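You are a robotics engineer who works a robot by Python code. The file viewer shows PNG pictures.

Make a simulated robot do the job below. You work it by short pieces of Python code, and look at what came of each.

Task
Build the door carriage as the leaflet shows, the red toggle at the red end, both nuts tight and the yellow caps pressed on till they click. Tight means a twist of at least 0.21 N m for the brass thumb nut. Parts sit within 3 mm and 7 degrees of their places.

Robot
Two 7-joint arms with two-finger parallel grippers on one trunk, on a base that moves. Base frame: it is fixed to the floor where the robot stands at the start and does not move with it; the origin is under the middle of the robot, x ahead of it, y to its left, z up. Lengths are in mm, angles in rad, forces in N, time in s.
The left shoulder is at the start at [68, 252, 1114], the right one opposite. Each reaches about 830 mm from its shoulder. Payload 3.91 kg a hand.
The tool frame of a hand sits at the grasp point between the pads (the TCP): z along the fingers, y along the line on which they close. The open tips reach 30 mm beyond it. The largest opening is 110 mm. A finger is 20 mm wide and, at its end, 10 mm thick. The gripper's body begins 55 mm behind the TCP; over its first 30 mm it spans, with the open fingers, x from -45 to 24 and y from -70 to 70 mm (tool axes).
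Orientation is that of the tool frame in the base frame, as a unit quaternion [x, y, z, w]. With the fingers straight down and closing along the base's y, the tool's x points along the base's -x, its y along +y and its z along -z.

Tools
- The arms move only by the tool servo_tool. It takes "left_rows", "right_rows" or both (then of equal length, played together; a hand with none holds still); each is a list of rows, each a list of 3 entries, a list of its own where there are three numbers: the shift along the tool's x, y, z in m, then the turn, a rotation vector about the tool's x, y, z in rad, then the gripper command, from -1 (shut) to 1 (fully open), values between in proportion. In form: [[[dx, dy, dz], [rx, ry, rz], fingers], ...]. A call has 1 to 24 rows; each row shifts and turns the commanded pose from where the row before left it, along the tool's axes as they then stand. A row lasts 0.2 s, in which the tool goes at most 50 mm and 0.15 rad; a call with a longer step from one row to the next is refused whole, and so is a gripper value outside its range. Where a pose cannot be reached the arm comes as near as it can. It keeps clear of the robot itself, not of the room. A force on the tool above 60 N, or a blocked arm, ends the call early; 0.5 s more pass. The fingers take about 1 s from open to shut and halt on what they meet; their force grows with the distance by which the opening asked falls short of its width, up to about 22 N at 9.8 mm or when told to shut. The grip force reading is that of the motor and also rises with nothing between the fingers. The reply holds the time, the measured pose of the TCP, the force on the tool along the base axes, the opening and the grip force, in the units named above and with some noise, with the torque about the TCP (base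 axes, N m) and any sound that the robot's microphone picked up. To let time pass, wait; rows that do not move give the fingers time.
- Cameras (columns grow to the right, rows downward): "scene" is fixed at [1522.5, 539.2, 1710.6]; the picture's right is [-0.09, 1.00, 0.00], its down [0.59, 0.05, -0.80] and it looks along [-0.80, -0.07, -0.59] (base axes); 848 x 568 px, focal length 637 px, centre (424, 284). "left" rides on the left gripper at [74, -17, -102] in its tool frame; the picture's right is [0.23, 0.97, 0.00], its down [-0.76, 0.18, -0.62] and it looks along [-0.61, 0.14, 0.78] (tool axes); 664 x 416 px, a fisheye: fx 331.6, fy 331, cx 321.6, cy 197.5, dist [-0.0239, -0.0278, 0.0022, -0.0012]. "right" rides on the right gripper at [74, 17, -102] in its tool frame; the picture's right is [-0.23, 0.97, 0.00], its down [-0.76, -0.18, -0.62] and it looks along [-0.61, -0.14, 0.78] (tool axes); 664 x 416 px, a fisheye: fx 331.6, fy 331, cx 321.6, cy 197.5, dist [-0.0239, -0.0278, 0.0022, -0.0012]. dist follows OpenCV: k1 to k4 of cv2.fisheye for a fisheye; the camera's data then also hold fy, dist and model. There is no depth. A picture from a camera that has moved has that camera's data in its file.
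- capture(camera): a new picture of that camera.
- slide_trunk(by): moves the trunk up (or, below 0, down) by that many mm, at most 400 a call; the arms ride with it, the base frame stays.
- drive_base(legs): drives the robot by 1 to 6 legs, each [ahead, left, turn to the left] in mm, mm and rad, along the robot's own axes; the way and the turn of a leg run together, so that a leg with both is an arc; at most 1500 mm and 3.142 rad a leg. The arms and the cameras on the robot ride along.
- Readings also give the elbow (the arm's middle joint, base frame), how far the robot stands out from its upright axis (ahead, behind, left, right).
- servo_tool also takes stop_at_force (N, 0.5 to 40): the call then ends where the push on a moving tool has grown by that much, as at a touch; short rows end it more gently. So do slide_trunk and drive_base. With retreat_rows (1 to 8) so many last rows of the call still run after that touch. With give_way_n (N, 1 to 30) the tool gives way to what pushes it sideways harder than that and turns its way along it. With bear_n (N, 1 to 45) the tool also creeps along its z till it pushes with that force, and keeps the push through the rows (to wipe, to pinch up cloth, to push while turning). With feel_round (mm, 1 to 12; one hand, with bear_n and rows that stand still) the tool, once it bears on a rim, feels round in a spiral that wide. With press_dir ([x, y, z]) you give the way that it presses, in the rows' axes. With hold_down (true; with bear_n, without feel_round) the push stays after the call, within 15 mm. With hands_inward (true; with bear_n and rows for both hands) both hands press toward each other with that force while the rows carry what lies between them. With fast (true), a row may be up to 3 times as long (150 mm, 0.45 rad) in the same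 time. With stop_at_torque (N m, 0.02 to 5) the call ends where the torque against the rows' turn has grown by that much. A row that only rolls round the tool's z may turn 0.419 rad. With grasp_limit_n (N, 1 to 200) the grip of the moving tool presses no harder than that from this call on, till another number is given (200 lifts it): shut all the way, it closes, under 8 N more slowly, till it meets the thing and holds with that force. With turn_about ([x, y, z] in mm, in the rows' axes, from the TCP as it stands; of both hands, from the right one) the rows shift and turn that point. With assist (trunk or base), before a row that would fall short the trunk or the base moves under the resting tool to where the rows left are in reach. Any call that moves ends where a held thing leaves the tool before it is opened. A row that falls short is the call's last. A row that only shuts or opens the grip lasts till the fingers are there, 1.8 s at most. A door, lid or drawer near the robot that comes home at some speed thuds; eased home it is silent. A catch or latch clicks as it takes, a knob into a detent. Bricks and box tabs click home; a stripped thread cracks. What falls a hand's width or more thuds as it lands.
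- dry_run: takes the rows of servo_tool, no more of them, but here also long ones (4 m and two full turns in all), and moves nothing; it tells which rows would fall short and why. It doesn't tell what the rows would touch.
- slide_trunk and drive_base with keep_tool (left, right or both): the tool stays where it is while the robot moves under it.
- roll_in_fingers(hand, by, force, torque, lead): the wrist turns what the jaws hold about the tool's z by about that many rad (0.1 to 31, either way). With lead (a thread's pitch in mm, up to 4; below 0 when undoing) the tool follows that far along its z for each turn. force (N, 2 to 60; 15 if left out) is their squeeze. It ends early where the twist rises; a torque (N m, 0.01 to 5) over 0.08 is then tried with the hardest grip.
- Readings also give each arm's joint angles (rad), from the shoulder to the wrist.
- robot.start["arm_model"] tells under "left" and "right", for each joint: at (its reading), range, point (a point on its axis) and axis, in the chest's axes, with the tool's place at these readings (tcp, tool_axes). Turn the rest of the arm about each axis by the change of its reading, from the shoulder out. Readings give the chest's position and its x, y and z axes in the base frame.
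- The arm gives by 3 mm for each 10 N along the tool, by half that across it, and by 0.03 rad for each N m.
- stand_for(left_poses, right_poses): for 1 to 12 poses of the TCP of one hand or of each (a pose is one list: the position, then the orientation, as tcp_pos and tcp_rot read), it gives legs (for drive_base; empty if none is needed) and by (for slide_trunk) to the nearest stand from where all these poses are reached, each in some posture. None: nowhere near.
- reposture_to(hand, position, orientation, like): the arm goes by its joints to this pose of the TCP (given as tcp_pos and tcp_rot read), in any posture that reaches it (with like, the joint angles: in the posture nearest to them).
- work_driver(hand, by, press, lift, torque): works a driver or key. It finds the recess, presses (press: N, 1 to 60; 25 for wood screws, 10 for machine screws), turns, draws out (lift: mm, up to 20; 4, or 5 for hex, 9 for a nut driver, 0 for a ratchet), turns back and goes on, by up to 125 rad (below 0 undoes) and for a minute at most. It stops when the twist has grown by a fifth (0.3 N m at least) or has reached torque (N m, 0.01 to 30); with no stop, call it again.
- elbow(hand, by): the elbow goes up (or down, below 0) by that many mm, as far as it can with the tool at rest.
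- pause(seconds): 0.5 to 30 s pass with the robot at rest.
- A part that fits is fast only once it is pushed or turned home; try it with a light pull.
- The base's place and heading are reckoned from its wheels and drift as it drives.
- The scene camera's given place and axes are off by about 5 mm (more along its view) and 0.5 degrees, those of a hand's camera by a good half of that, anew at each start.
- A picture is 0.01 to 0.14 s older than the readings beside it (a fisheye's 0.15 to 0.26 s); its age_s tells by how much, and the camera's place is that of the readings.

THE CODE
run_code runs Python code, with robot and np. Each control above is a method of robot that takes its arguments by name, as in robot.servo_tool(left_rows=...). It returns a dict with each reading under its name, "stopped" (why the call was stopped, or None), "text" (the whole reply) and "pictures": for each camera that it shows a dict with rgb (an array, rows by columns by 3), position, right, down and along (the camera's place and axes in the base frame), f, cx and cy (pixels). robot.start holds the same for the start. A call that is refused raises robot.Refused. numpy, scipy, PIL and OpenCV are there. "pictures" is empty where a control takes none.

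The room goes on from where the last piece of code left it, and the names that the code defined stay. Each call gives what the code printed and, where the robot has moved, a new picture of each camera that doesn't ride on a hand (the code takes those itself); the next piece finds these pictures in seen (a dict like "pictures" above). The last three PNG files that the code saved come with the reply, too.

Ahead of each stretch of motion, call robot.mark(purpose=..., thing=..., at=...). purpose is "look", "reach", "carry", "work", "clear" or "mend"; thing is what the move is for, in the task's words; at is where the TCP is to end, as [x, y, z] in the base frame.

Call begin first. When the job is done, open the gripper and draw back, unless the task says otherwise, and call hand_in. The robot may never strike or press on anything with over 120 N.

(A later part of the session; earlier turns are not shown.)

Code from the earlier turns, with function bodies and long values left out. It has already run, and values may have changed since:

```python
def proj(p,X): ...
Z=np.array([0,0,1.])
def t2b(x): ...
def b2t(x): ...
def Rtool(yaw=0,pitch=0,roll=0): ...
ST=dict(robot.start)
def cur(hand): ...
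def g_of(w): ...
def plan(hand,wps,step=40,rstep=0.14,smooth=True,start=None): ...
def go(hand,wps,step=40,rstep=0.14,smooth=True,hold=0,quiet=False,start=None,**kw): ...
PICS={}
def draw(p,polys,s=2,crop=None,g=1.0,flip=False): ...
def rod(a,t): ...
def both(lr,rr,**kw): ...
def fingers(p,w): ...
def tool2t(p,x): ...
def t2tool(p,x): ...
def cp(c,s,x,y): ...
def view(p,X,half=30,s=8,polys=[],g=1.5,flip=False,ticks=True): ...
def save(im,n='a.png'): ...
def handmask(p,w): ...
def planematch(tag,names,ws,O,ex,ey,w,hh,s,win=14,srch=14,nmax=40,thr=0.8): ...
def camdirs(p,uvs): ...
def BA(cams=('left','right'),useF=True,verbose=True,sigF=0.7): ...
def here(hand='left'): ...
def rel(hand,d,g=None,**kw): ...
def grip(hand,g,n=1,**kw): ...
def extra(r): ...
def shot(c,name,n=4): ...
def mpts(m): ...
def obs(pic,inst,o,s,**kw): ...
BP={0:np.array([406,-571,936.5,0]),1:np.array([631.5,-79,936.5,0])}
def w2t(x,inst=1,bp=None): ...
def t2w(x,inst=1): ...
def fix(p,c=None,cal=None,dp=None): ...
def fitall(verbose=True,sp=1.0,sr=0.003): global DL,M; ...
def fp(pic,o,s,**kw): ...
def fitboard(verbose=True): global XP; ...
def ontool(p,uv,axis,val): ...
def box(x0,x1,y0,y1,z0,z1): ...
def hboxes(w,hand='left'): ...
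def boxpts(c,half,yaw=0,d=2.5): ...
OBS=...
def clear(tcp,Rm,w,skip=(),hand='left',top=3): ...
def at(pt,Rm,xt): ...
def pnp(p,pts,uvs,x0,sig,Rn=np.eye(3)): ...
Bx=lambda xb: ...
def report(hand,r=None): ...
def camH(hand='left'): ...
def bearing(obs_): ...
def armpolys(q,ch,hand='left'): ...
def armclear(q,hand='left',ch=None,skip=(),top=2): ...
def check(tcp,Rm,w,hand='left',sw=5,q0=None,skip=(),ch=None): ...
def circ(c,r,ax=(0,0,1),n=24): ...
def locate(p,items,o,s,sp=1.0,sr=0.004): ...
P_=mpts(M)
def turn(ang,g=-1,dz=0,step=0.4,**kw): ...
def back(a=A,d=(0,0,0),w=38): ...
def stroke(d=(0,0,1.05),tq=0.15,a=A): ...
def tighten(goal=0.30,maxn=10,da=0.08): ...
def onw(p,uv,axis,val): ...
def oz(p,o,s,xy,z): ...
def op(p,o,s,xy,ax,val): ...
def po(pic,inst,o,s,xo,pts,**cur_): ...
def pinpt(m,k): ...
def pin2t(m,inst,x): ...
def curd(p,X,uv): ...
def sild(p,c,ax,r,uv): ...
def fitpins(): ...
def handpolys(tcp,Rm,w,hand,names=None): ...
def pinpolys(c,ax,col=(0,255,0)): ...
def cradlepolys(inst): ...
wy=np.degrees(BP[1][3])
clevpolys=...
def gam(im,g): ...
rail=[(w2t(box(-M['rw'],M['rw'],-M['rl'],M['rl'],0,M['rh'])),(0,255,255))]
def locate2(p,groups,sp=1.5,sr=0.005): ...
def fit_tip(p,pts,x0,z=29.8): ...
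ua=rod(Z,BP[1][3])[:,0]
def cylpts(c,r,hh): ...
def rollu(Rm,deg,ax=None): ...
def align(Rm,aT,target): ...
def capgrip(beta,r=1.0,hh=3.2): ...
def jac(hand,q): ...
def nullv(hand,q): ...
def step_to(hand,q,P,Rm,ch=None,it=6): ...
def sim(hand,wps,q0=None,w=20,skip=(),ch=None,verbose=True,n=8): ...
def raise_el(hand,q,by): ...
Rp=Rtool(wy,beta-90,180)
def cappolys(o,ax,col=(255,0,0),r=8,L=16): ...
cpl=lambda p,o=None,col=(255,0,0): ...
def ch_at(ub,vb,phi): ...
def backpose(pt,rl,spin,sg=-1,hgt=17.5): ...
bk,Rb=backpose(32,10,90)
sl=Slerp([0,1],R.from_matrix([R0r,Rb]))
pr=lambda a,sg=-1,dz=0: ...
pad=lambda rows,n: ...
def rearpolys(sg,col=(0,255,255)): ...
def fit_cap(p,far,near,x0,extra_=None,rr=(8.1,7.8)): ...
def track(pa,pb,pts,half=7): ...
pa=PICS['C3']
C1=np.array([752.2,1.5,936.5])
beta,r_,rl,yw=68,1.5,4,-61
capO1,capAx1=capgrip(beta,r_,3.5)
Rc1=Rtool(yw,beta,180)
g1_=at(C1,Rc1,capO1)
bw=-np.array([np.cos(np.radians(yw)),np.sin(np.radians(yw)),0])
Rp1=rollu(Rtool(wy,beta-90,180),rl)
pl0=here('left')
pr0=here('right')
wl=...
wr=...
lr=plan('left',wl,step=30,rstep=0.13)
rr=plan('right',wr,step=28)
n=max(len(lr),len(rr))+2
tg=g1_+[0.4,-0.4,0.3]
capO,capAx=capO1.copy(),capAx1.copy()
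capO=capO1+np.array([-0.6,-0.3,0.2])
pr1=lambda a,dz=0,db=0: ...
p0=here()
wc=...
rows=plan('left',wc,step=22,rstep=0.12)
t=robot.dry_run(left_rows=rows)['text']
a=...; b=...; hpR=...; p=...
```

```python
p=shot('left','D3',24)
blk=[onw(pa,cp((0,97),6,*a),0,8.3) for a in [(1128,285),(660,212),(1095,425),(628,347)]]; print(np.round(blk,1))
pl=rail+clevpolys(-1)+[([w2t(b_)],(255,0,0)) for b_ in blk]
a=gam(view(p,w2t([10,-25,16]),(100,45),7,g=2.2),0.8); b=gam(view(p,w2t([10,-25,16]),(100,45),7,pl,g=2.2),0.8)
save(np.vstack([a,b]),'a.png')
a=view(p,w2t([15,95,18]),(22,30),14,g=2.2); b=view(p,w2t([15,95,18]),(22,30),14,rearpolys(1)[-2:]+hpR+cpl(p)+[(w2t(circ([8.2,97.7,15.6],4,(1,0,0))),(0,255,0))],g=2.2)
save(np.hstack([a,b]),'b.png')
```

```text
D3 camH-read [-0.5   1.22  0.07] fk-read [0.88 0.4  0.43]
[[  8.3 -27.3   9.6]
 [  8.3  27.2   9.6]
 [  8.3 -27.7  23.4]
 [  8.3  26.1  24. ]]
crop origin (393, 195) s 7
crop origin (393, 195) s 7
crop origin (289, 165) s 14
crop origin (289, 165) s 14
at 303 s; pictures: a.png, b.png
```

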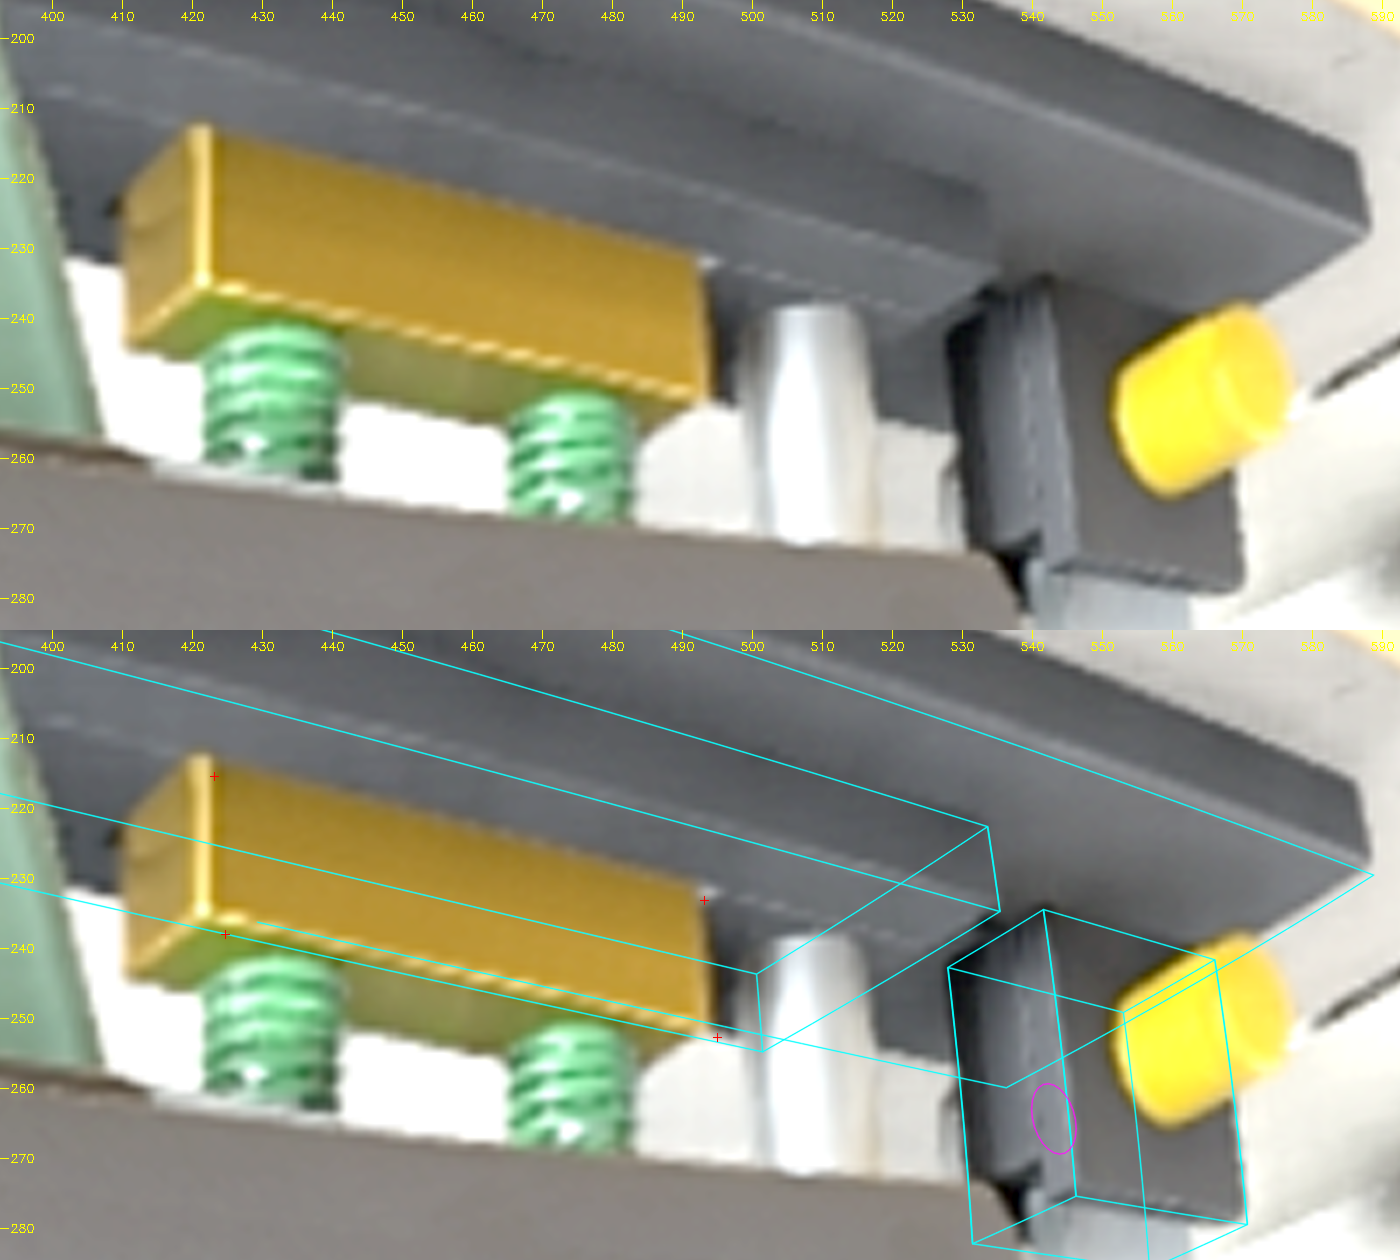

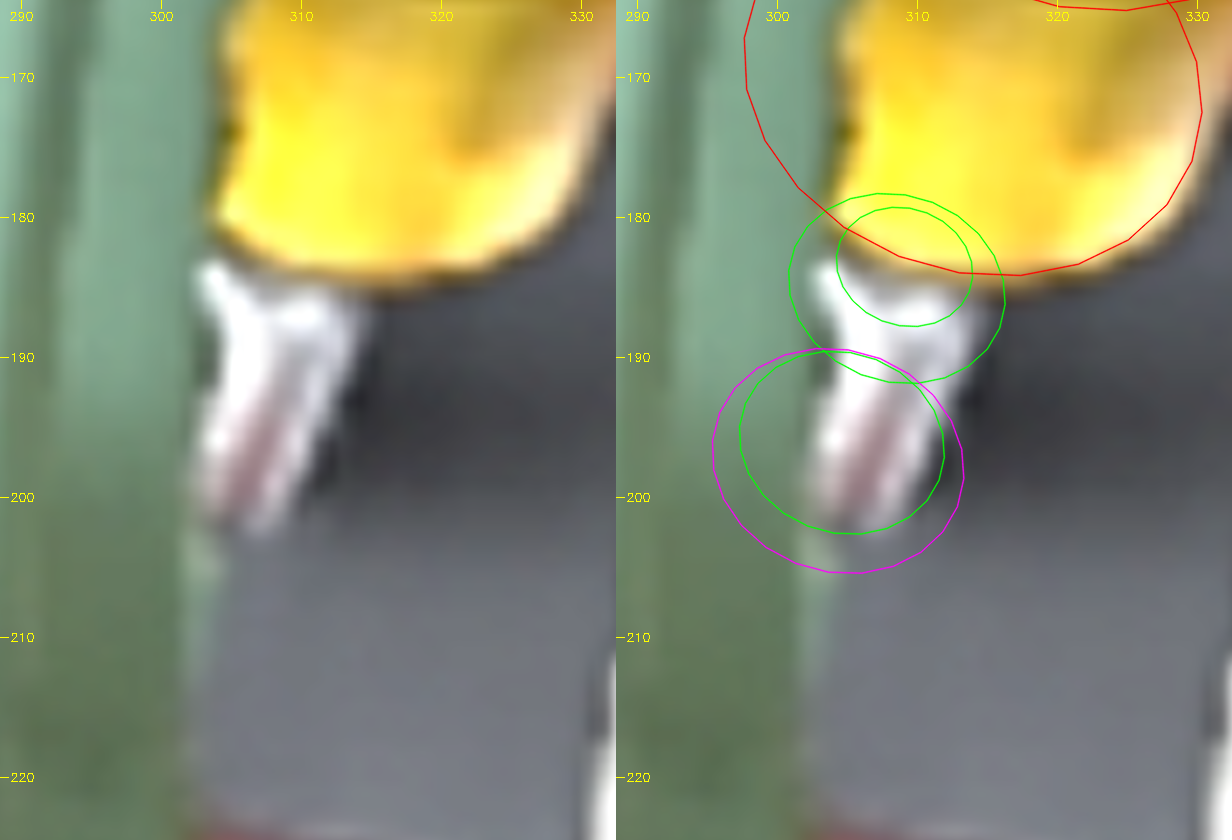

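```python
locate2(p,[((278,131),8,[(P_['ctirR'],(421,801))]*2),((393,195),7,[(P_['ctorG'],(1243,588)),(P_['cbirG'],(1049,276)),(P_['ctirG'],(1078,562)),(P_['plrG'],(1371,233)),(P_['railrG'],(998,270)),(blk[1],(205,126)),(blk[3],(210,288)),(blk[0],(698,259)),(blk[2],(710,398))])])
o,s=(278,131),8
far=[(240,423),(290,434),(330,433),(375,419),(410,390)]; near=[(300,47),(350,47),(400,60),(455,105),(484,165),(255,70),(350,272),(290,255),(420,262)]
x=fit_cap(p,[cp(o,s,*a) for a in far],[cp(o,s,*a) for a in near],capO,rr=(8.35,7.8))
cw_=t2w(tool2t(p,x[:3])); print('cap',cw_.round(2),'axis',b2t(p['H'][1]@capAx)@rod(Z,BP[1][3]))
print('pin root top',onw(p,cp((289,165),14,240,535),0,8.2).round(2),'tip ring top',onw(p,cp((289,165),14,280,325),0,21.3).round(2),'edge',onw(p,cp((289,165),14,375,345),2,16.8).round(2),onw(p,cp((289,165),14,325,470),2,16.8).round(2))
print('tip from C3',onw(pa,cp((0,97),6,168,178),1,97.7).round(2),onw(pa,cp((0,97),6,168,178),0,21.8).round(2))
```

```text
dp [ 0.  -1.   0.7  0.8  1.  -2.8] res [-0.4 -0.4 -0.4 -0.4  0.5 -0.2 -1.2 -0.8 -0.6 -0.6  0.2  0.5 -0.3  0.2  0.2  1.4  1.1  0.7  0.3  0.2  0.4 -0.1]
cap [-13.663  -0.436  29.379  -0.005   0.002   8.552   7.746] res 1.4
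cap [33.05 96.7  15.23] axis [ 1.    -0.002 -0.004]
pin root top [ 8.2  95.63 20.23] tip ring top [21.3  96.7  18.73] edge [18.36 92.93 16.8 ] [ 8.57 92.96 16.8 ]
tip from C3 [20.53 97.7  16.77] [21.8  96.32 17.12]
at 303 s; pictures: none, as the robot has not moved
```

```python
capO=x[:3].copy(); pl0=here('left')
robot.mark(purpose='work',thing='yellow cap',at=list(t2b(pl0-ua*23)))
r=go('left',[(pl0+[0,0.25,1.1]-ua*9,Rp1)],step=5,hold=2)
p=shot('left','D4',12)
TP2=[P_['ctorG'],P_['plrG'],blk[1],blk[3],blk[0],blk[2],np.array([9,-97.7,24])]
it=track(PICS['D3'],p,TP2)+track(PICS['D3'],p,[P_['ctirR'],np.array([4,86.5,34])],half=4)
locate(p,it,(0,0),1,1.5,0.005); cw_=t2w(tool2t(p,capO)); print('cap',cw_.round(2),'axis',b2t(p['H'][1]@capAx)@rod(Z,BP[1][3]))
pin_=[(w2t(circ([8.2,96.95,16.4],4,(1,0,0))),(0,255,0))]
a=gam(view(p,w2t([18,93,16]),(40,55),7,g=1.6),0.75); b=gam(view(p,w2t([18,93,16]),(40,55),7,rearpolys(1)[:1]+pin_+cpl(p),g=1.6),0.75)
save(np.hstack([a,b]),'a.png')
```

```text
left tcp [684.5  14.4 976. ] z [-0.374  0.071 -0.925] y [-0.014 -0.997 -0.071] F [ 0.3  0.7 -0.1] M [ 0.03  0.02 -0.02] w 15.1 gf 21.9 t 303.7
D4 camH-read [-0.71 -1.31 -1.03] fk-read [-0.37 -0.69 -0.4 ]
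[   8. -115.   33.] [ 0.5 -1.5] 0.99
[  33. -118.    0.] [ 0.5 -2. ] 0.99
[ 8. 27. 10.] [-1.5 -2.8] 0.94
[ 8. 26. 24.] [-1.5 -2.6] 0.87
[  8. -27.  10.] [-0.3 -2.5] 0.91
[  8. -28.  23.] [-0.8 -1.5] 0.94
[  9. -98.  24.] [ 0.5 -1.8] 0.99
[ 8. 80. 33.] [-2.9 -2.6] 0.9
[ 4. 86. 34.] [-2.1 -3.4] 0.96
dp [-1.1 -1.8  0.7  1.3  1.2 -3.2] res [-0.  -0.  -0.   0.1  0.1  0.1  0.1 -0.  -0.3  0.3  0.3 -0.6 -0.2  0.1  0.4 -0.4 -0.4  0.5]
cap [24.08 96.3  15.99] axis [ 1.    -0.003 -0.003]
crop origin (278, 123) s 7
crop origin (278, 123) s 7
at 304 s; pictures: scene, a.png
```

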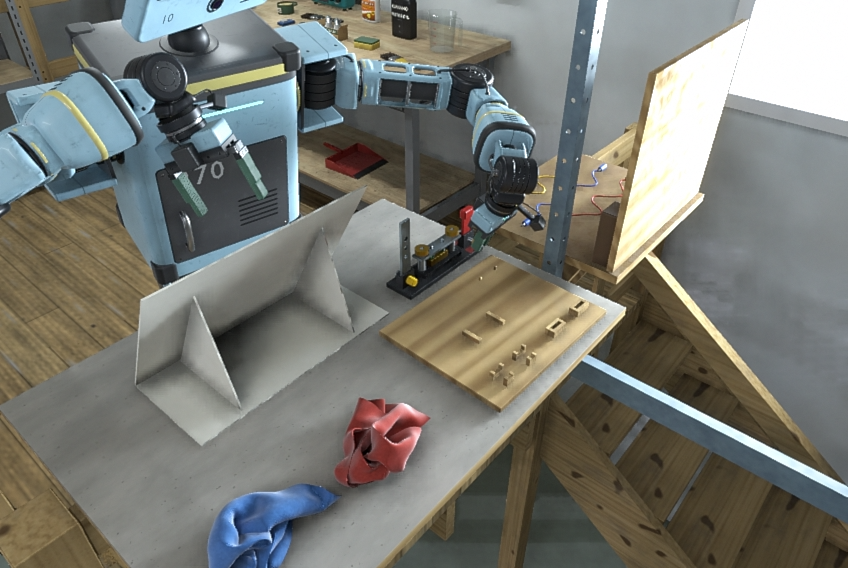

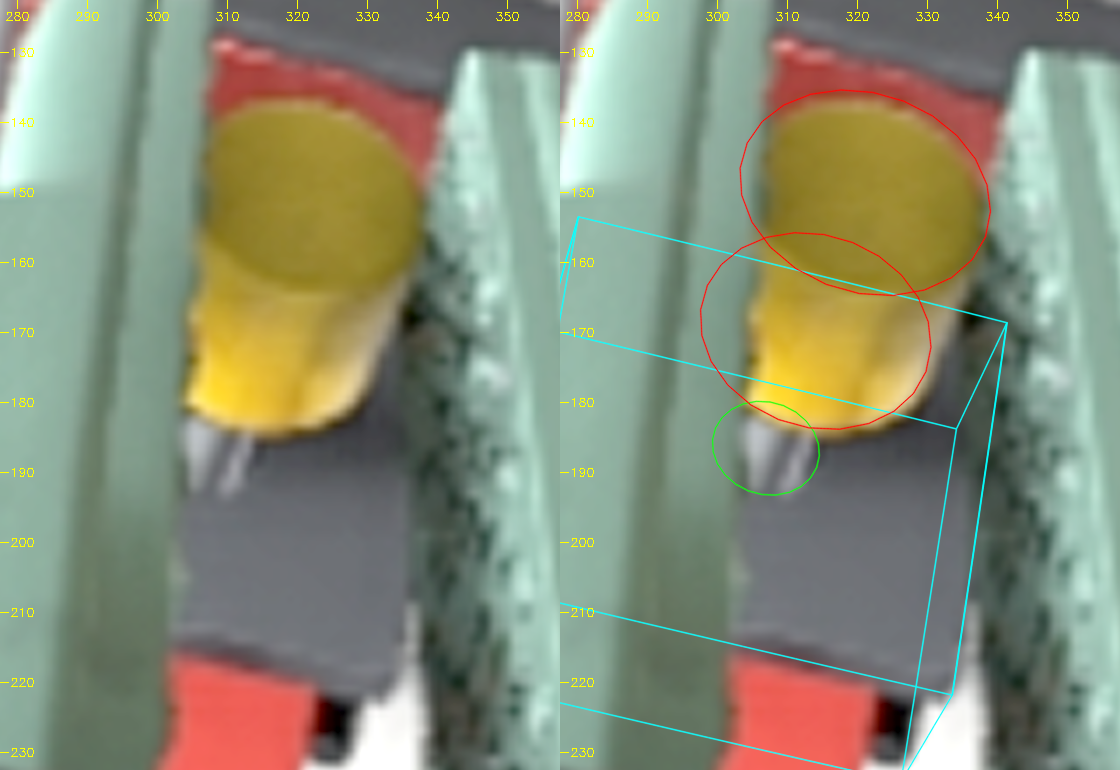

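```python
Ra=shot('right','RR4',10); Sa=shot('scene','S12',10)
pl0=here('left'); p1=pl0+[0,0.75,0.4]
r=go('left',[(p1-ua*1,Rp1),(p1-ua*9,Rp1)],step=1.6,smooth=False,stop_at_force=3,hold=2)
p=shot('left','D5',12); Rb_=shot('right','RR5',10); Sb=shot('scene','S13',10)
it=track(PICS['D4'],p,TP2)+track(PICS['D4'],p,[P_['ctirR'],np.array([4,86.5,34])],half=4)
locate(p,it,(0,0),1,1.5,0.005); cw_=t2w(tool2t(p,capO)); print('cap',cw_.round(2))
a=gam(view(p,w2t([14,93,16]),(40,55),6,g=1.6),0.75); b=gam(view(p,w2t([14,93,16]),(40,55),6,rearpolys(1)[:1]+pin_+cpl(p),g=1.6),0.75)
save(np.hstack([a,b]),'a.png')
Xh=w2t([-15,97.7,20])
save(np.vstack([np.hstack([view(k,Xh,(20,16),14,g=1.3) for k in (Ra,Rb_)]),np.hstack([view(k,Xh,(20,16),14,g=1.3) for k in (Sa,Sb)])]),'b.png')
```

```text
RR4 camH-read [-0.5  -1.28  2.25] fk-read [-0.51 -0.77  0.01]
left tcp [674.4  14.3 976.3] z [-0.37   0.066 -0.927] y [-0.015 -0.998 -0.065] F [0.2 0.1 0. ] M [ 0.01 -0.   -0.01] w 15.1 gf 21.8 t 305.5
D5 camH-read [ 0.13 -0.49 -1.03] fk-read [ 0.53  0.15 -0.55]
RR5 camH-read [-0.48 -1.28  2.26] fk-read [-0.7  -0.16 -0.15]
[   8. -115.   33.] [-0.3 -1. ] 0.98
[  33. -118.    0.] [-0.3 -1. ] 0.99
[ 8. 27. 10.] [7.2 0.3] 0.76
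[ 8. 26. 24.] [-1.3 -1. ] 0.87
[  8. -27.  10.] [-0.8 -1.3] 0.96
[  8. -28.  23.] [-1.3 -0.8] 0.96
[  9. -98.  24.] [-0.5 -1.3] 0.99
[ 8. 80. 33.] [-7.3  7.3] 0.94
[ 4. 86. 34.] [-1.3 -1.3] 0.98
dp [-0.1 -1.2 -0.2 -3.   2.  -2.2] res [-0.   0.  -0.1 -0.2 -0.3  0.3 -0.3  0.3  0.3 -0.1  0.1  0.2  5.1 -7.8 -0.9  0.9]
cap [15.48 96.9  15.3 ]
crop origin (281, 119) s 6
crop origin (281, 119) s 6
crop origin (405, 0) s 14
crop origin (405, 0) s 14
crop origin (440, 217) s 14
crop origin (440, 217) s 14
at 306 s; pictures: scene, a.png, b.png
```

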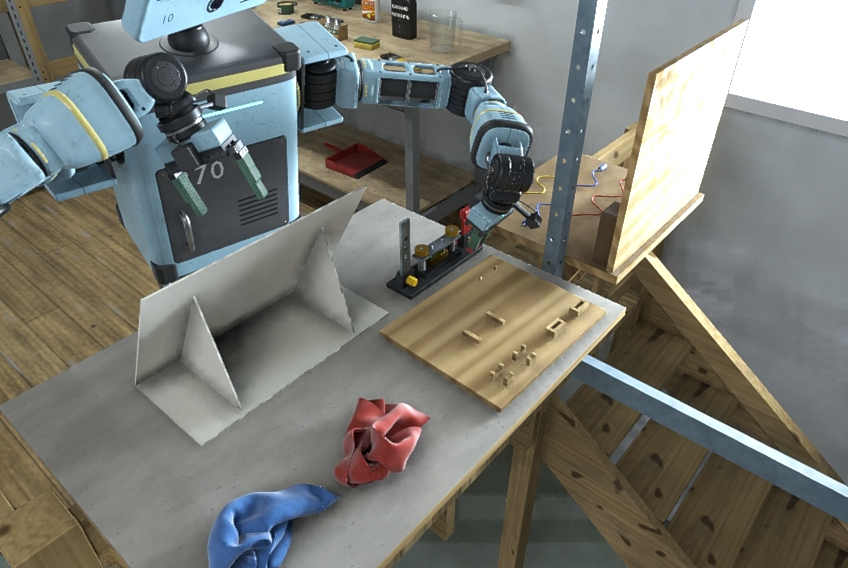

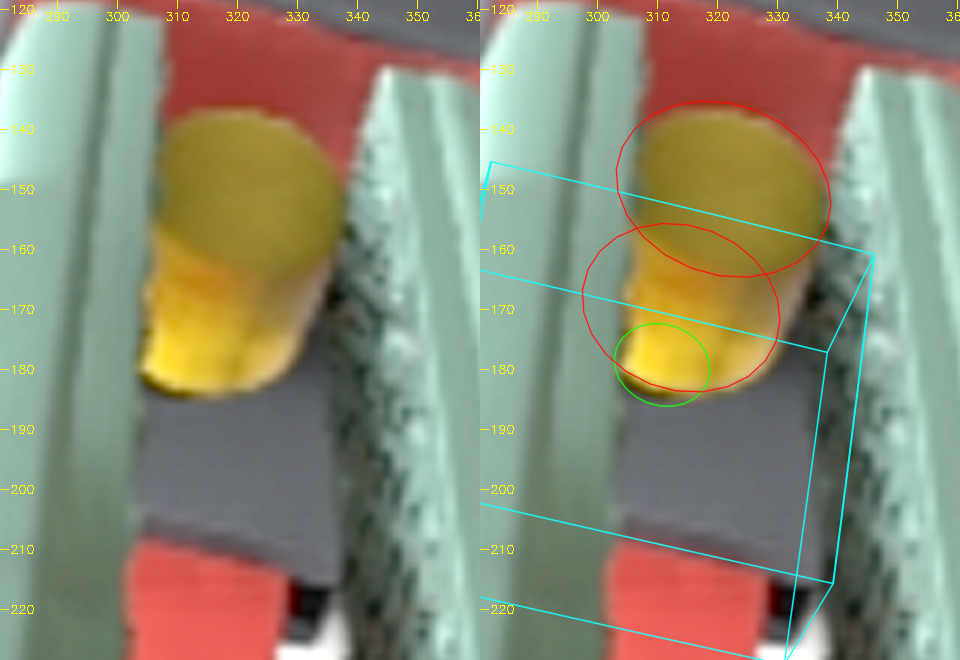

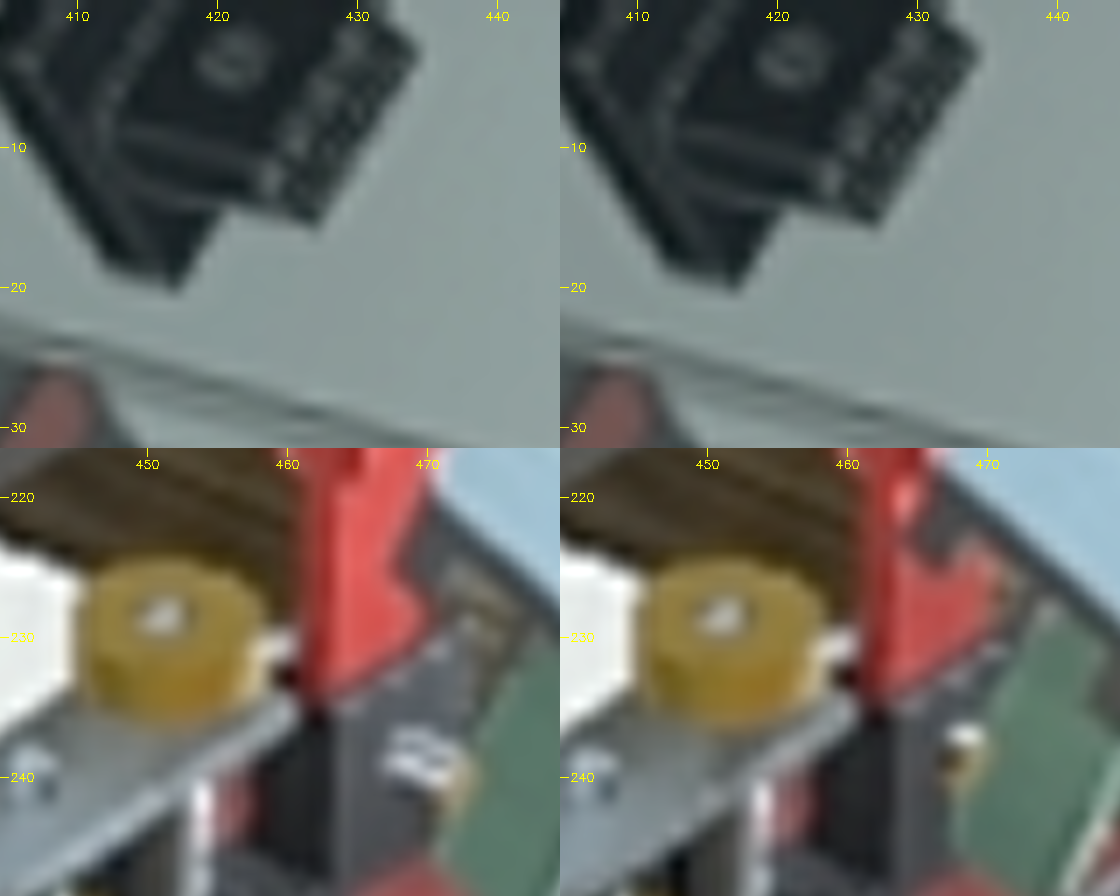

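```python
np.set_printoptions(linewidth=200)
for k in ('S6','S8','S12','S13'):
    print(k); print(PICS[k]['rgb'][227:238,456:465].mean(2).round().astype(int))
ims=[view(PICS[k],Xh,(9,9),24,pl_,g=1.8,ticks=False) for k,pl_ in (('S6',[]),('S12',[]),('S13',[]),('S13',pinpolys(w2t([-20.1,97.2,16.4]),ua)))]
save(np.hstack(ims),'a.png')
print(proj(Rb_,t2b(Xh)))
save(draw(Rb_,[],2,g=1.3),'b.png')
```

```text
S6
[[ 80  74  52  33  34  41  48  57  96]
 [ 77  79  69  40  38  48  48  61  94]
 [ 74  77  77  42  39  53  48  62  92]
 [ 73  82  94  45  38  53  46  59  92]
 [ 75  97 111  51  38  48  42  58  91]
 [ 77 100 113  55  43  41  39  62  92]
 [ 81 111 120  55  22  24  33  64  80]
 [ 85 112 108  76  55  30  33  55  64]
 [ 84  86  90  98 103  46  25  45  78]
 [ 69  76  98 112 102  39  12  29  65]
 [ 85 101 108  93  52  21  18  28  65]]
S8
[[ 74  69  48  30  31  42  49  57  96]
 [ 71  73  64  34  32  46  50  62  95]
 [ 69  70  70  49  49  51  48  62  93]
 [ 67  76 102 109 103  60  44  60  92]
 [ 70  98 137 140 112  58  39  58  93]
 [ 77 100 124  78  47  33  36  64  92]
 [ 81 110 121  53  12  23  33  64  79]
 [ 85 111 106  75  55  28  31  53  61]
 [ 85  87  85  96 102  45  24  43  76]
 [ 67  74  97 111 103  40  11  26  60]
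 [ 83 100 108  94  52  21  17  24  56]]
S12
[[ 76  70  48  28  29  39  49  55  89]
 [ 73  74  64  32  30  44  50  59  88]
 [ 70  71  70  48  47  53  50  60  87]
 [ 69  77 101 109 103  61  43  58  87]
 [ 70  92 137 141 111  57  40  58  87]
 [ 68  91 121  75  45  38  40  63  87]
 [ 73  99 114  50  12  25  37  61  74]
 [ 77 102 104  77  57  33  34  52  59]
 [ 77  81  85  97 102  45  22  42  73]
 [ 68  73  97 106  99  39   9  24  53]
 [ 83  98 105  91  50  21  15  21  50]]
S13
[[ 75  70  48  28  29  38  47  49  77]
 [ 72  74  64  32  30  43  47  54  76]
 [ 71  71  69  49  51  52  46  54  76]
 [ 70  76  97 115 113  63  41  53  78]
 [ 70  89 131 146 118  58  37  52  78]
 [ 69  87 115  76  48  36  38  60  83]
 [ 73  97 107  48  13  25  35  58  71]
 [ 77 100 101  77  55  32  33  52  58]
 [ 78  80  83  93  93  42  23  41  67]
 [ 67  72  90  95  86  33  10  21  44]
 [ 80  94  96  80  44  21  16  21  42]]
crop origin (451, 224) s 24
crop origin (451, 224) s 24
crop origin (451, 224) s 24
crop origin (451, 224) s 24
[ 425.126 -159.747]
at 306 s; pictures: a.png, b.png
```

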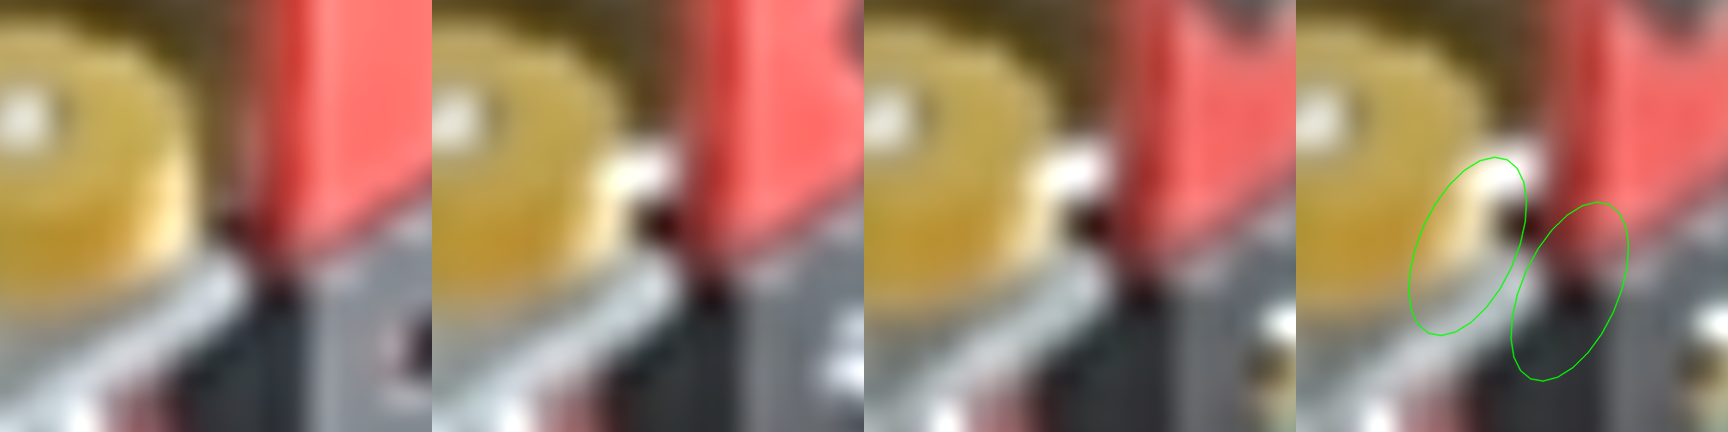

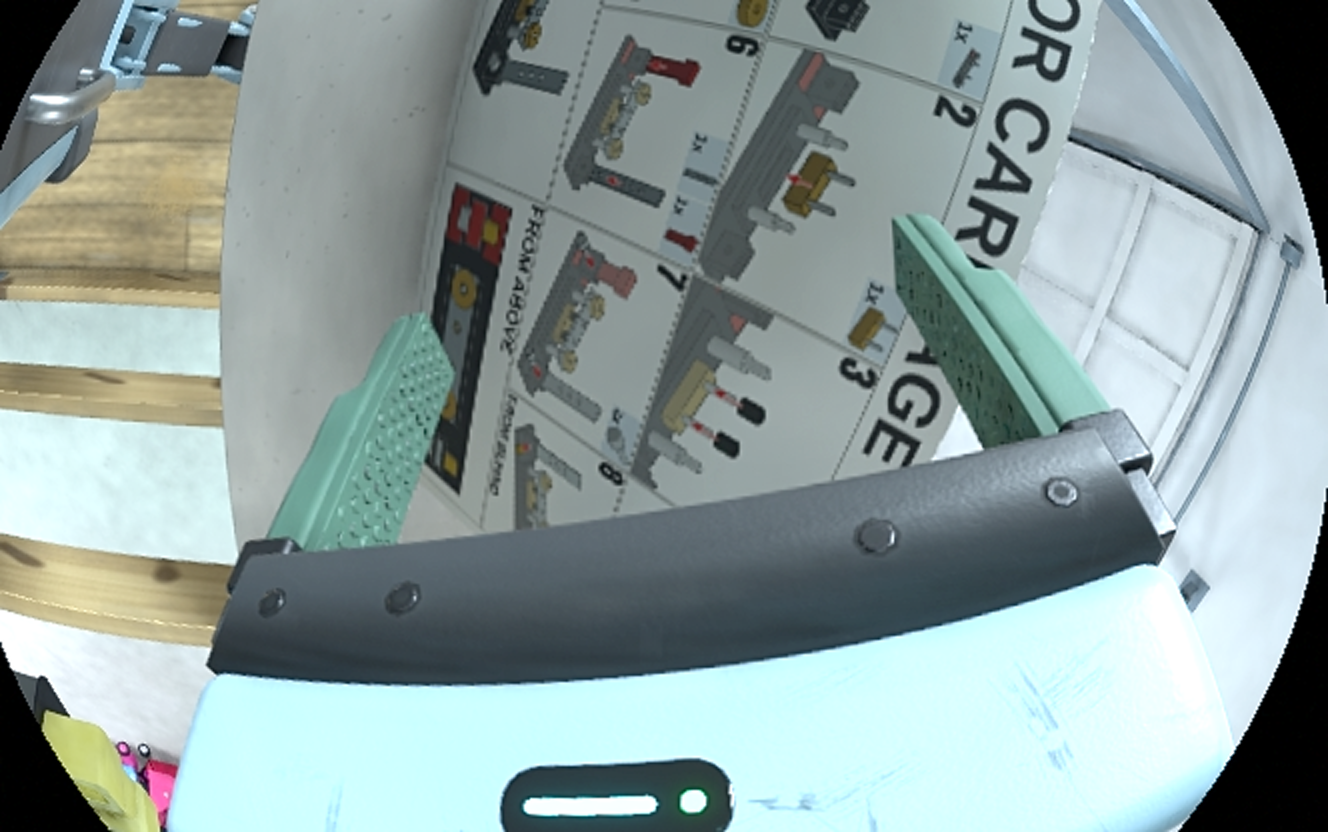

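```python
pl0=here('left'); p1=pl0+[0,0.1,0.5]
r=go('left',[(p1-ua*1,Rp1),(p1-ua*10.5,Rp1)],step=1.6,smooth=False,stop_at_force=3.5)
print('a',15.3+(here('left')-pl0)@ua)
p=shot('left','D6',12); Sb=shot('scene','S14',10)
it=track(PICS['D5'],p,TP2[:2]+TP2[4:])+track(PICS['D5'],p,[np.array([4,86.5,34])],half=4)
locate(p,it,(0,0),1,1.5,0.005); cw_=t2w(tool2t(p,capO)); print('cap',cw_.round(2))
a=gam(view(p,w2t([14,93,16]),(40,55),6,g=1.6),0.75); b=gam(view(p,w2t([14,93,16]),(40,55),6,rearpolys(1)[:1]+pin_+cpl(p),g=1.6),0.75)
save(np.hstack([a,b]),'a.png')
print(Sb['rgb'][227:238,456:465].mean(2).round().astype(int))
save(np.hstack([view(PICS[k],Xh,(12,12),20,g=1.8,ticks=False) for k in ('S12','S13','S14')]),'b.png')
```

```text
>> stopped in row 7 (left hand): the force on the tool changed by as much as was asked; the commanded pose now lies on the row's line, as far along as the tool got
left tcp [670.3  14.7 977.7] z [-0.373  0.062 -0.926] y [ 0.001 -0.998 -0.067] F [0.4 0.2 0.6] M [ 0.01 -0.03 -0.02] w 15.1 gf 22.3 t 307.4
a 11.204436504892268
D6 camH-read [-2.41 -0.1   0.14] fk-read [-0.57 -0.37 -0.37]
[   8. -115.   33.] [0. 0.] 0.97
[  33. -118.    0.] [ 0. -1.] 0.99
[  8. -27.  10.] [-1.3 -0.8] 0.95
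[  8. -28.  23.] [-1.3  0.5] 0.91
[  9. -98.  24.] [ 0.  -0.5] 0.99
[ 4. 86. 34.] [-4.1  1.5] 0.95
dp [-0.2 -1.9 -1.3 -4.5  0.3 -4.5] res [ 0.  -0.3 -0.   0.2  0.   0.7  0.1 -0.4 -0.2  0.2  0.1 -0.2]
cap [ 9.92 96.64 16.19]
crop origin (283, 111) s 6
crop origin (283, 111) s 6
[[74 69 47 27 29 38 47 51 79]
 [72 73 65 34 31 43 47 54 79]
 [70 72 71 35 32 50 47 55 79]
 [69 75 79 47 34 47 45 54 80]
 [71 81 93 85 53 43 38 52 81]
 [72 81 86 48 27 34 36 59 85]
 [77 93 91 40 16 27 34 58 73]
 [80 96 94 75 53 30 32 51 60]
 [80 79 81 87 81 36 24 40 65]
 [67 73 85 80 73 28 11 20 36]
 [77 85 87 68 37 20 18 20 30]]
crop origin (448, 221) s 20
crop origin (448, 221) s 20
crop origin (448, 221) s 20
at 307 s; pictures: scene, a.png, b.png
```

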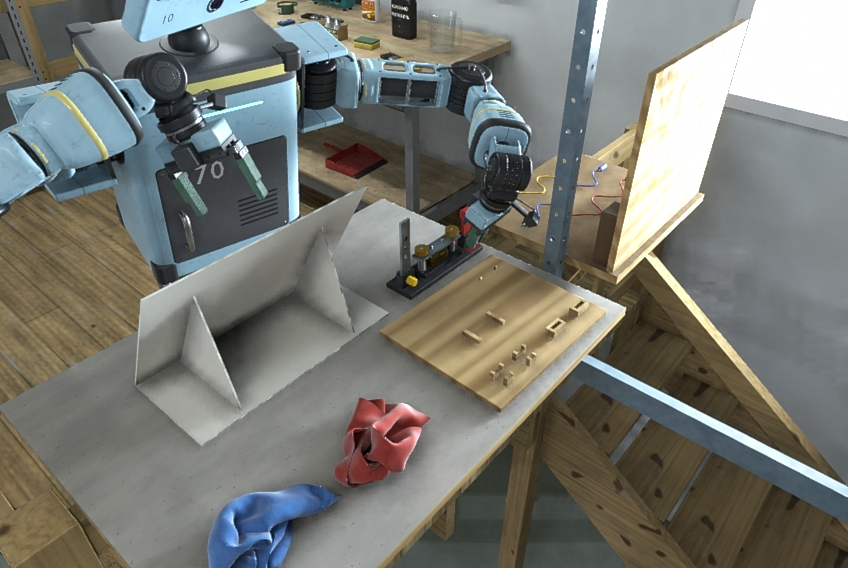

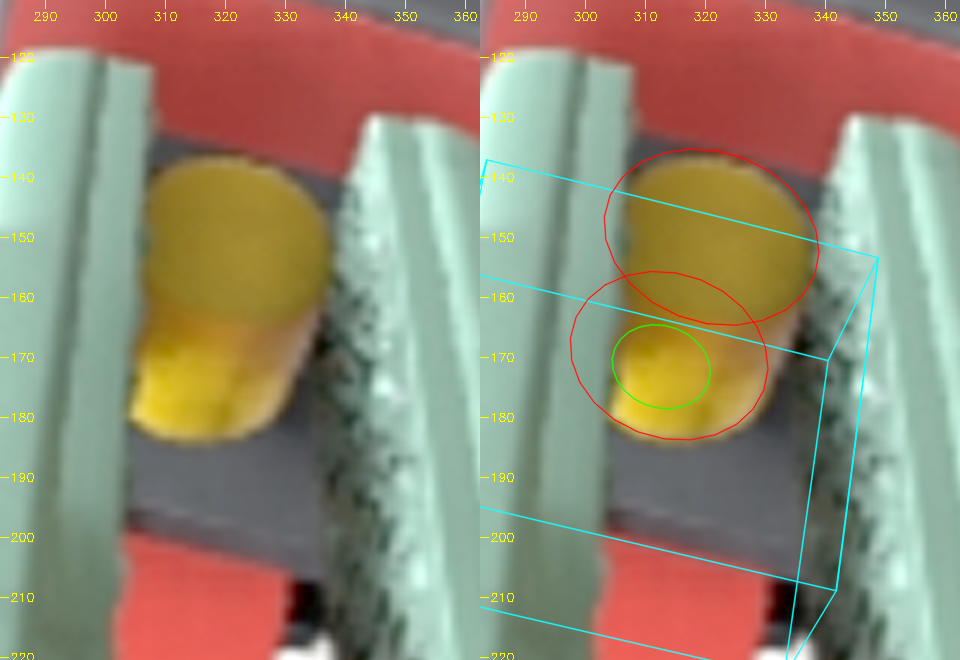

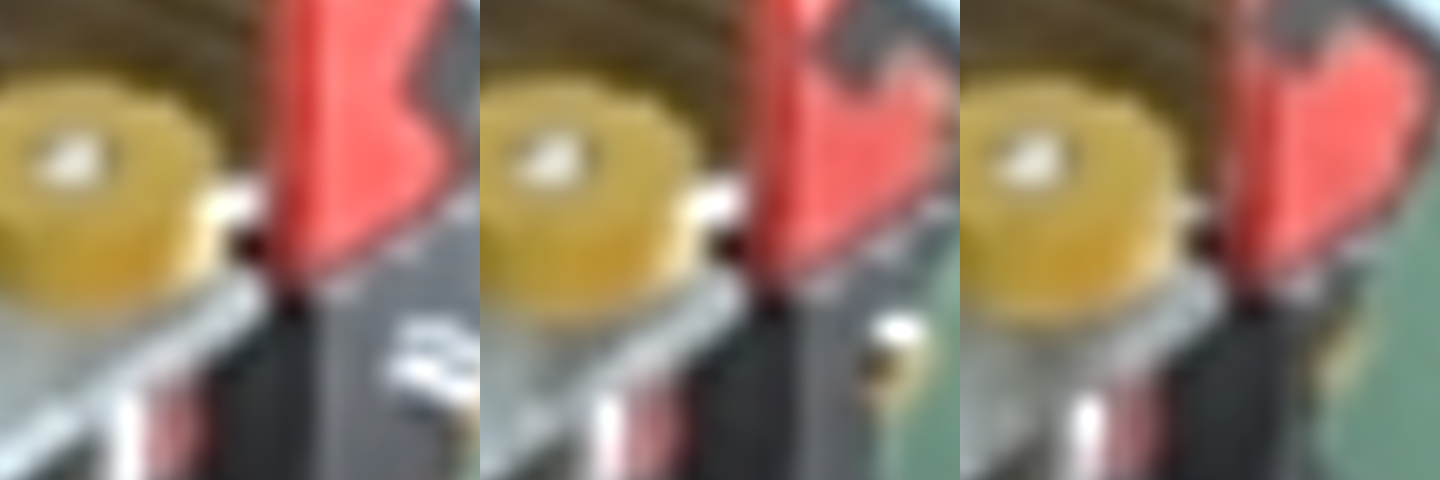

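```python
OBS.pop('cap1',None); OBS.pop('pinR',None)
OBS['capR']=boxpts(w2t([17.5,97.3,16.4]),(8.5,8.2,8.2),wy); OBS['headR']=boxpts(w2t([-18,97.3,16.4]),(10,8.7,8.7),wy)
Rpi=Rtool(90+wy); gp=at(w2t([2.6,97.3,16.4-4.6]),Rpi,[0,0,30]); print(gp)
pl0=here('left'); Rn=cur('left')[1]
w1=[(pl0+[14,0,30],Rn)]
w2=[(np.array([682,16,1055.]),Rtool(-35,-12,180),g_of(76)),(np.array([655,16,1080.]),Rtool(-72,-3,180)),(gp+[0,0,85],Rpi),(gp+[0,0,22],Rpi)]
q=sim('left',w1,w=26); q=sim('left',w2+[(gp,Rpi)],q0=q[-1],w=76)
t=robot.dry_run(left_rows=plan('left',w1+w2,step=30))['text']; print(t)
if 'every row' in t:
    robot.mark(purpose='clear',thing='yellow cap',at=list(t2b(w1[0][0])))
    grip('left',g_of(25))
    p=shot('left','D7',6); a=gam(view(p,w2t([14,93,16]),(40,55),6,g=1.6),0.75); save(a,'a.png')
```

```text
[637.894  15.562 980.025]
[ 684.   15. 1008.] q [ 1.58  1.14 -1.49  1.65 -1.45  1.81  0.75] err 0.0 sw 1 el [ 506.  183. 1214.] (44, 'post', 'fa') (3.7, 'capR', 'tip1')
[ 682.   16. 1055.] q [ 1.66  1.23 -1.44  1.85 -1.55  1.81  0.23] err 0.0 sw -3 el [ 486.  201. 1231.] (47, 'post', 'fa') (6.5, 'nutR', 'tip1')
[ 655.   16. 1080.] q [ 1.68  1.37 -1.39  2.06 -1.56  1.71 -0.36] err 0.0 sw -4 el [ 445.  228. 1241.] (75, 'post', 'wr') (6.7, 'togH', 'tip1')
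[ 638.   16. 1065.] q [ 1.65  1.44 -1.4   2.13 -1.56  1.62 -0.68] err 0.0 sw -2 el [ 424.  238. 1240.] (103, 'post', 'wr') (22.1, 'togH', 'tip1')
[ 638.   16. 1002.] q [ 1.54  1.43 -1.49  2.12 -1.67  1.46 -0.68] err 0.0 sw 3 el [ 426.  237. 1229.] (109, 'togH', 'wr') (11.4, 'headR', 'tip1')
[638.  16. 980.] q [ 1.51  1.42 -1.52  2.1  -1.71  1.41 -0.68] err 0.0 sw 5 el [ 428.  235. 1224.] (87, 'togH', 'wr') (7.4, 'headR', 'tip1')
every row is in reach
left tcp [670.2  14.7 977.6] z [-0.373  0.062 -0.926] y [ 0.001 -0.998 -0.067] F [-0.4 -0.5  1. ] M [0.   0.01 0.01] w 24.7 gf 0.1 t 307.9
D7 camH-read [-2.29 -0.09  0.15] fk-read [-0.55 -0.37 -0.25]
crop origin (288, 110) s 6
at 308 s; pictures: scene, a.png
```

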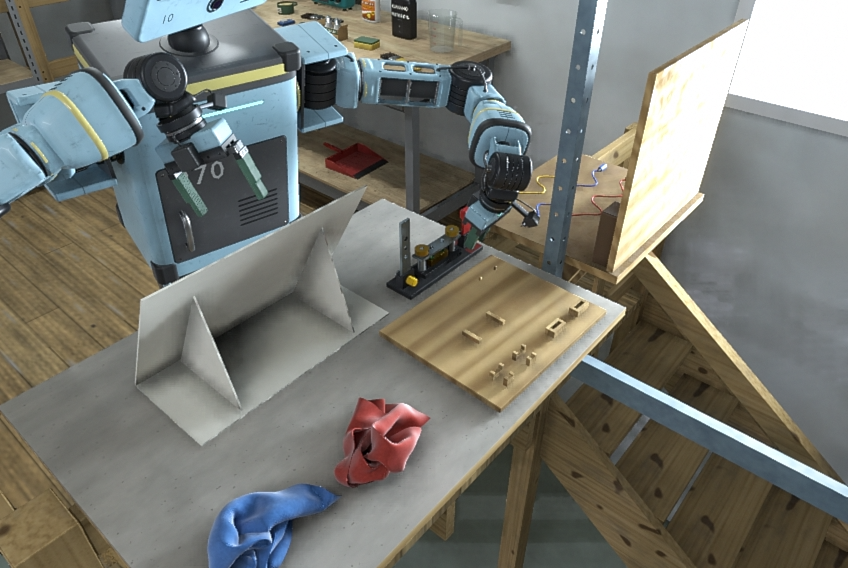

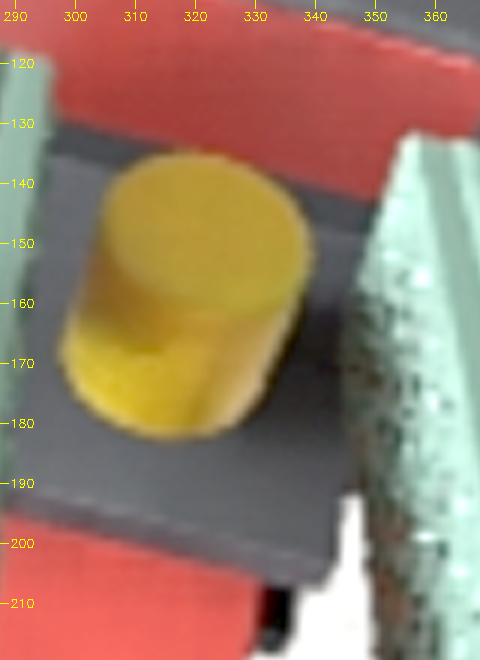

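```python
w2=[(pl0+[14,0,30],Rn,g_of(25)),(np.array([688,16,1050.]),Rtool(-20,-14,180),g_of(40)),(np.array([678,16,1082.]),Rtool(-48,-7,180),g_of(76)),(np.array([650,16,1090.]),Rtool(-78,-2,180)),(gp+[0,0,92],Rpi),(gp+[0,0,24],Rpi)]
sim('left',w2[:2],w=30); sim('left',w2[2:],q0=sim('left',w2[:2],verbose=False)[-1],w=76)
t=robot.dry_run(left_rows=plan('left',w2,step=30))['text']; print(t)
if 'every row' in t:
    robot.mark(purpose='reach',thing='yellow cap and pin head',at=list(t2b(gp)))
    r=go('left',w2,step=30,hold=2)
    p=shot('left','E0',10)
    asm=[clevpolys(1)[0]]+pinpolys(w2t([-20.1,97.3,16.4]),ua)[:2]+cappolys(w2t([9.3,97.3,16.4]),ua)
    a=view(p,w2t([2,97,25]),(75,60),5,g=1.6); b=view(p,w2t([2,97,25]),(75,60),5,asm,g=1.6)
    save(np.hstack([a,b]),'a.png'); save(draw(p,[],2,g=1.3),'b.png')
```

```text
[ 684.   15. 1008.] q [ 1.58  1.14 -1.49  1.64 -1.45  1.81  0.75] err 0.0 sw 1 el [ 506.  182. 1214.] (44, 'post', 'fa') (5.7, 'capR', 'tip1')
[ 688.   16. 1050.] q [ 1.65  1.2  -1.44  1.77 -1.51  1.81  0.45] err 0.0 sw -2 el [ 492.  195. 1229.] (46, 'post', 'fa') (20.3, 'togH', 'tip1')
[ 678.   16. 1082.] q [ 1.7   1.28 -1.4   1.93 -1.55  1.79  0.02] err 0.0 sw -4 el [ 472.  211. 1239.] (60, 'post', 'wr') (14.7, 'togH', 'tip1')
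[ 650.   16. 1090.] q [ 1.7   1.39 -1.37  2.08 -1.54  1.72 -0.46] err 0.0 sw -5 el [ 439.  230. 1243.] (83, 'post', 'wr') (27.3, 'togH', 'tip1')
[ 638.   16. 1072.] q [ 1.66  1.44 -1.39  2.13 -1.55  1.64 -0.68] err 0.0 sw -3 el [ 425.  238. 1241.] (106, 'post', 'wr') (30.7, 'togH', 'tip1')
[ 638.   16. 1004.] q [ 1.54  1.43 -1.49  2.12 -1.67  1.47 -0.68] err 0.0 sw 3 el [ 426.  237. 1229.] (111, 'togH', 'wr') (13.0, 'headR', 'tip1')
every row is in reach
left tcp [ 635.1   15.7 1003.2] z [-0.002  0.008 -1.   ] y [-1.     0.021  0.003] F [-0.5  0.   0.6] M [ 0.02 -0.01  0.04] w 76.0 gf 0.0 t 311.6
E0 camH-read [ 2.14 -0.43 -0.57] fk-read [ 1.12 -0.76  0.47]
crop origin (244, 73) s 5
crop origin (244, 73) s 5
at 312 s; pictures: scene, a.png, b.png
```

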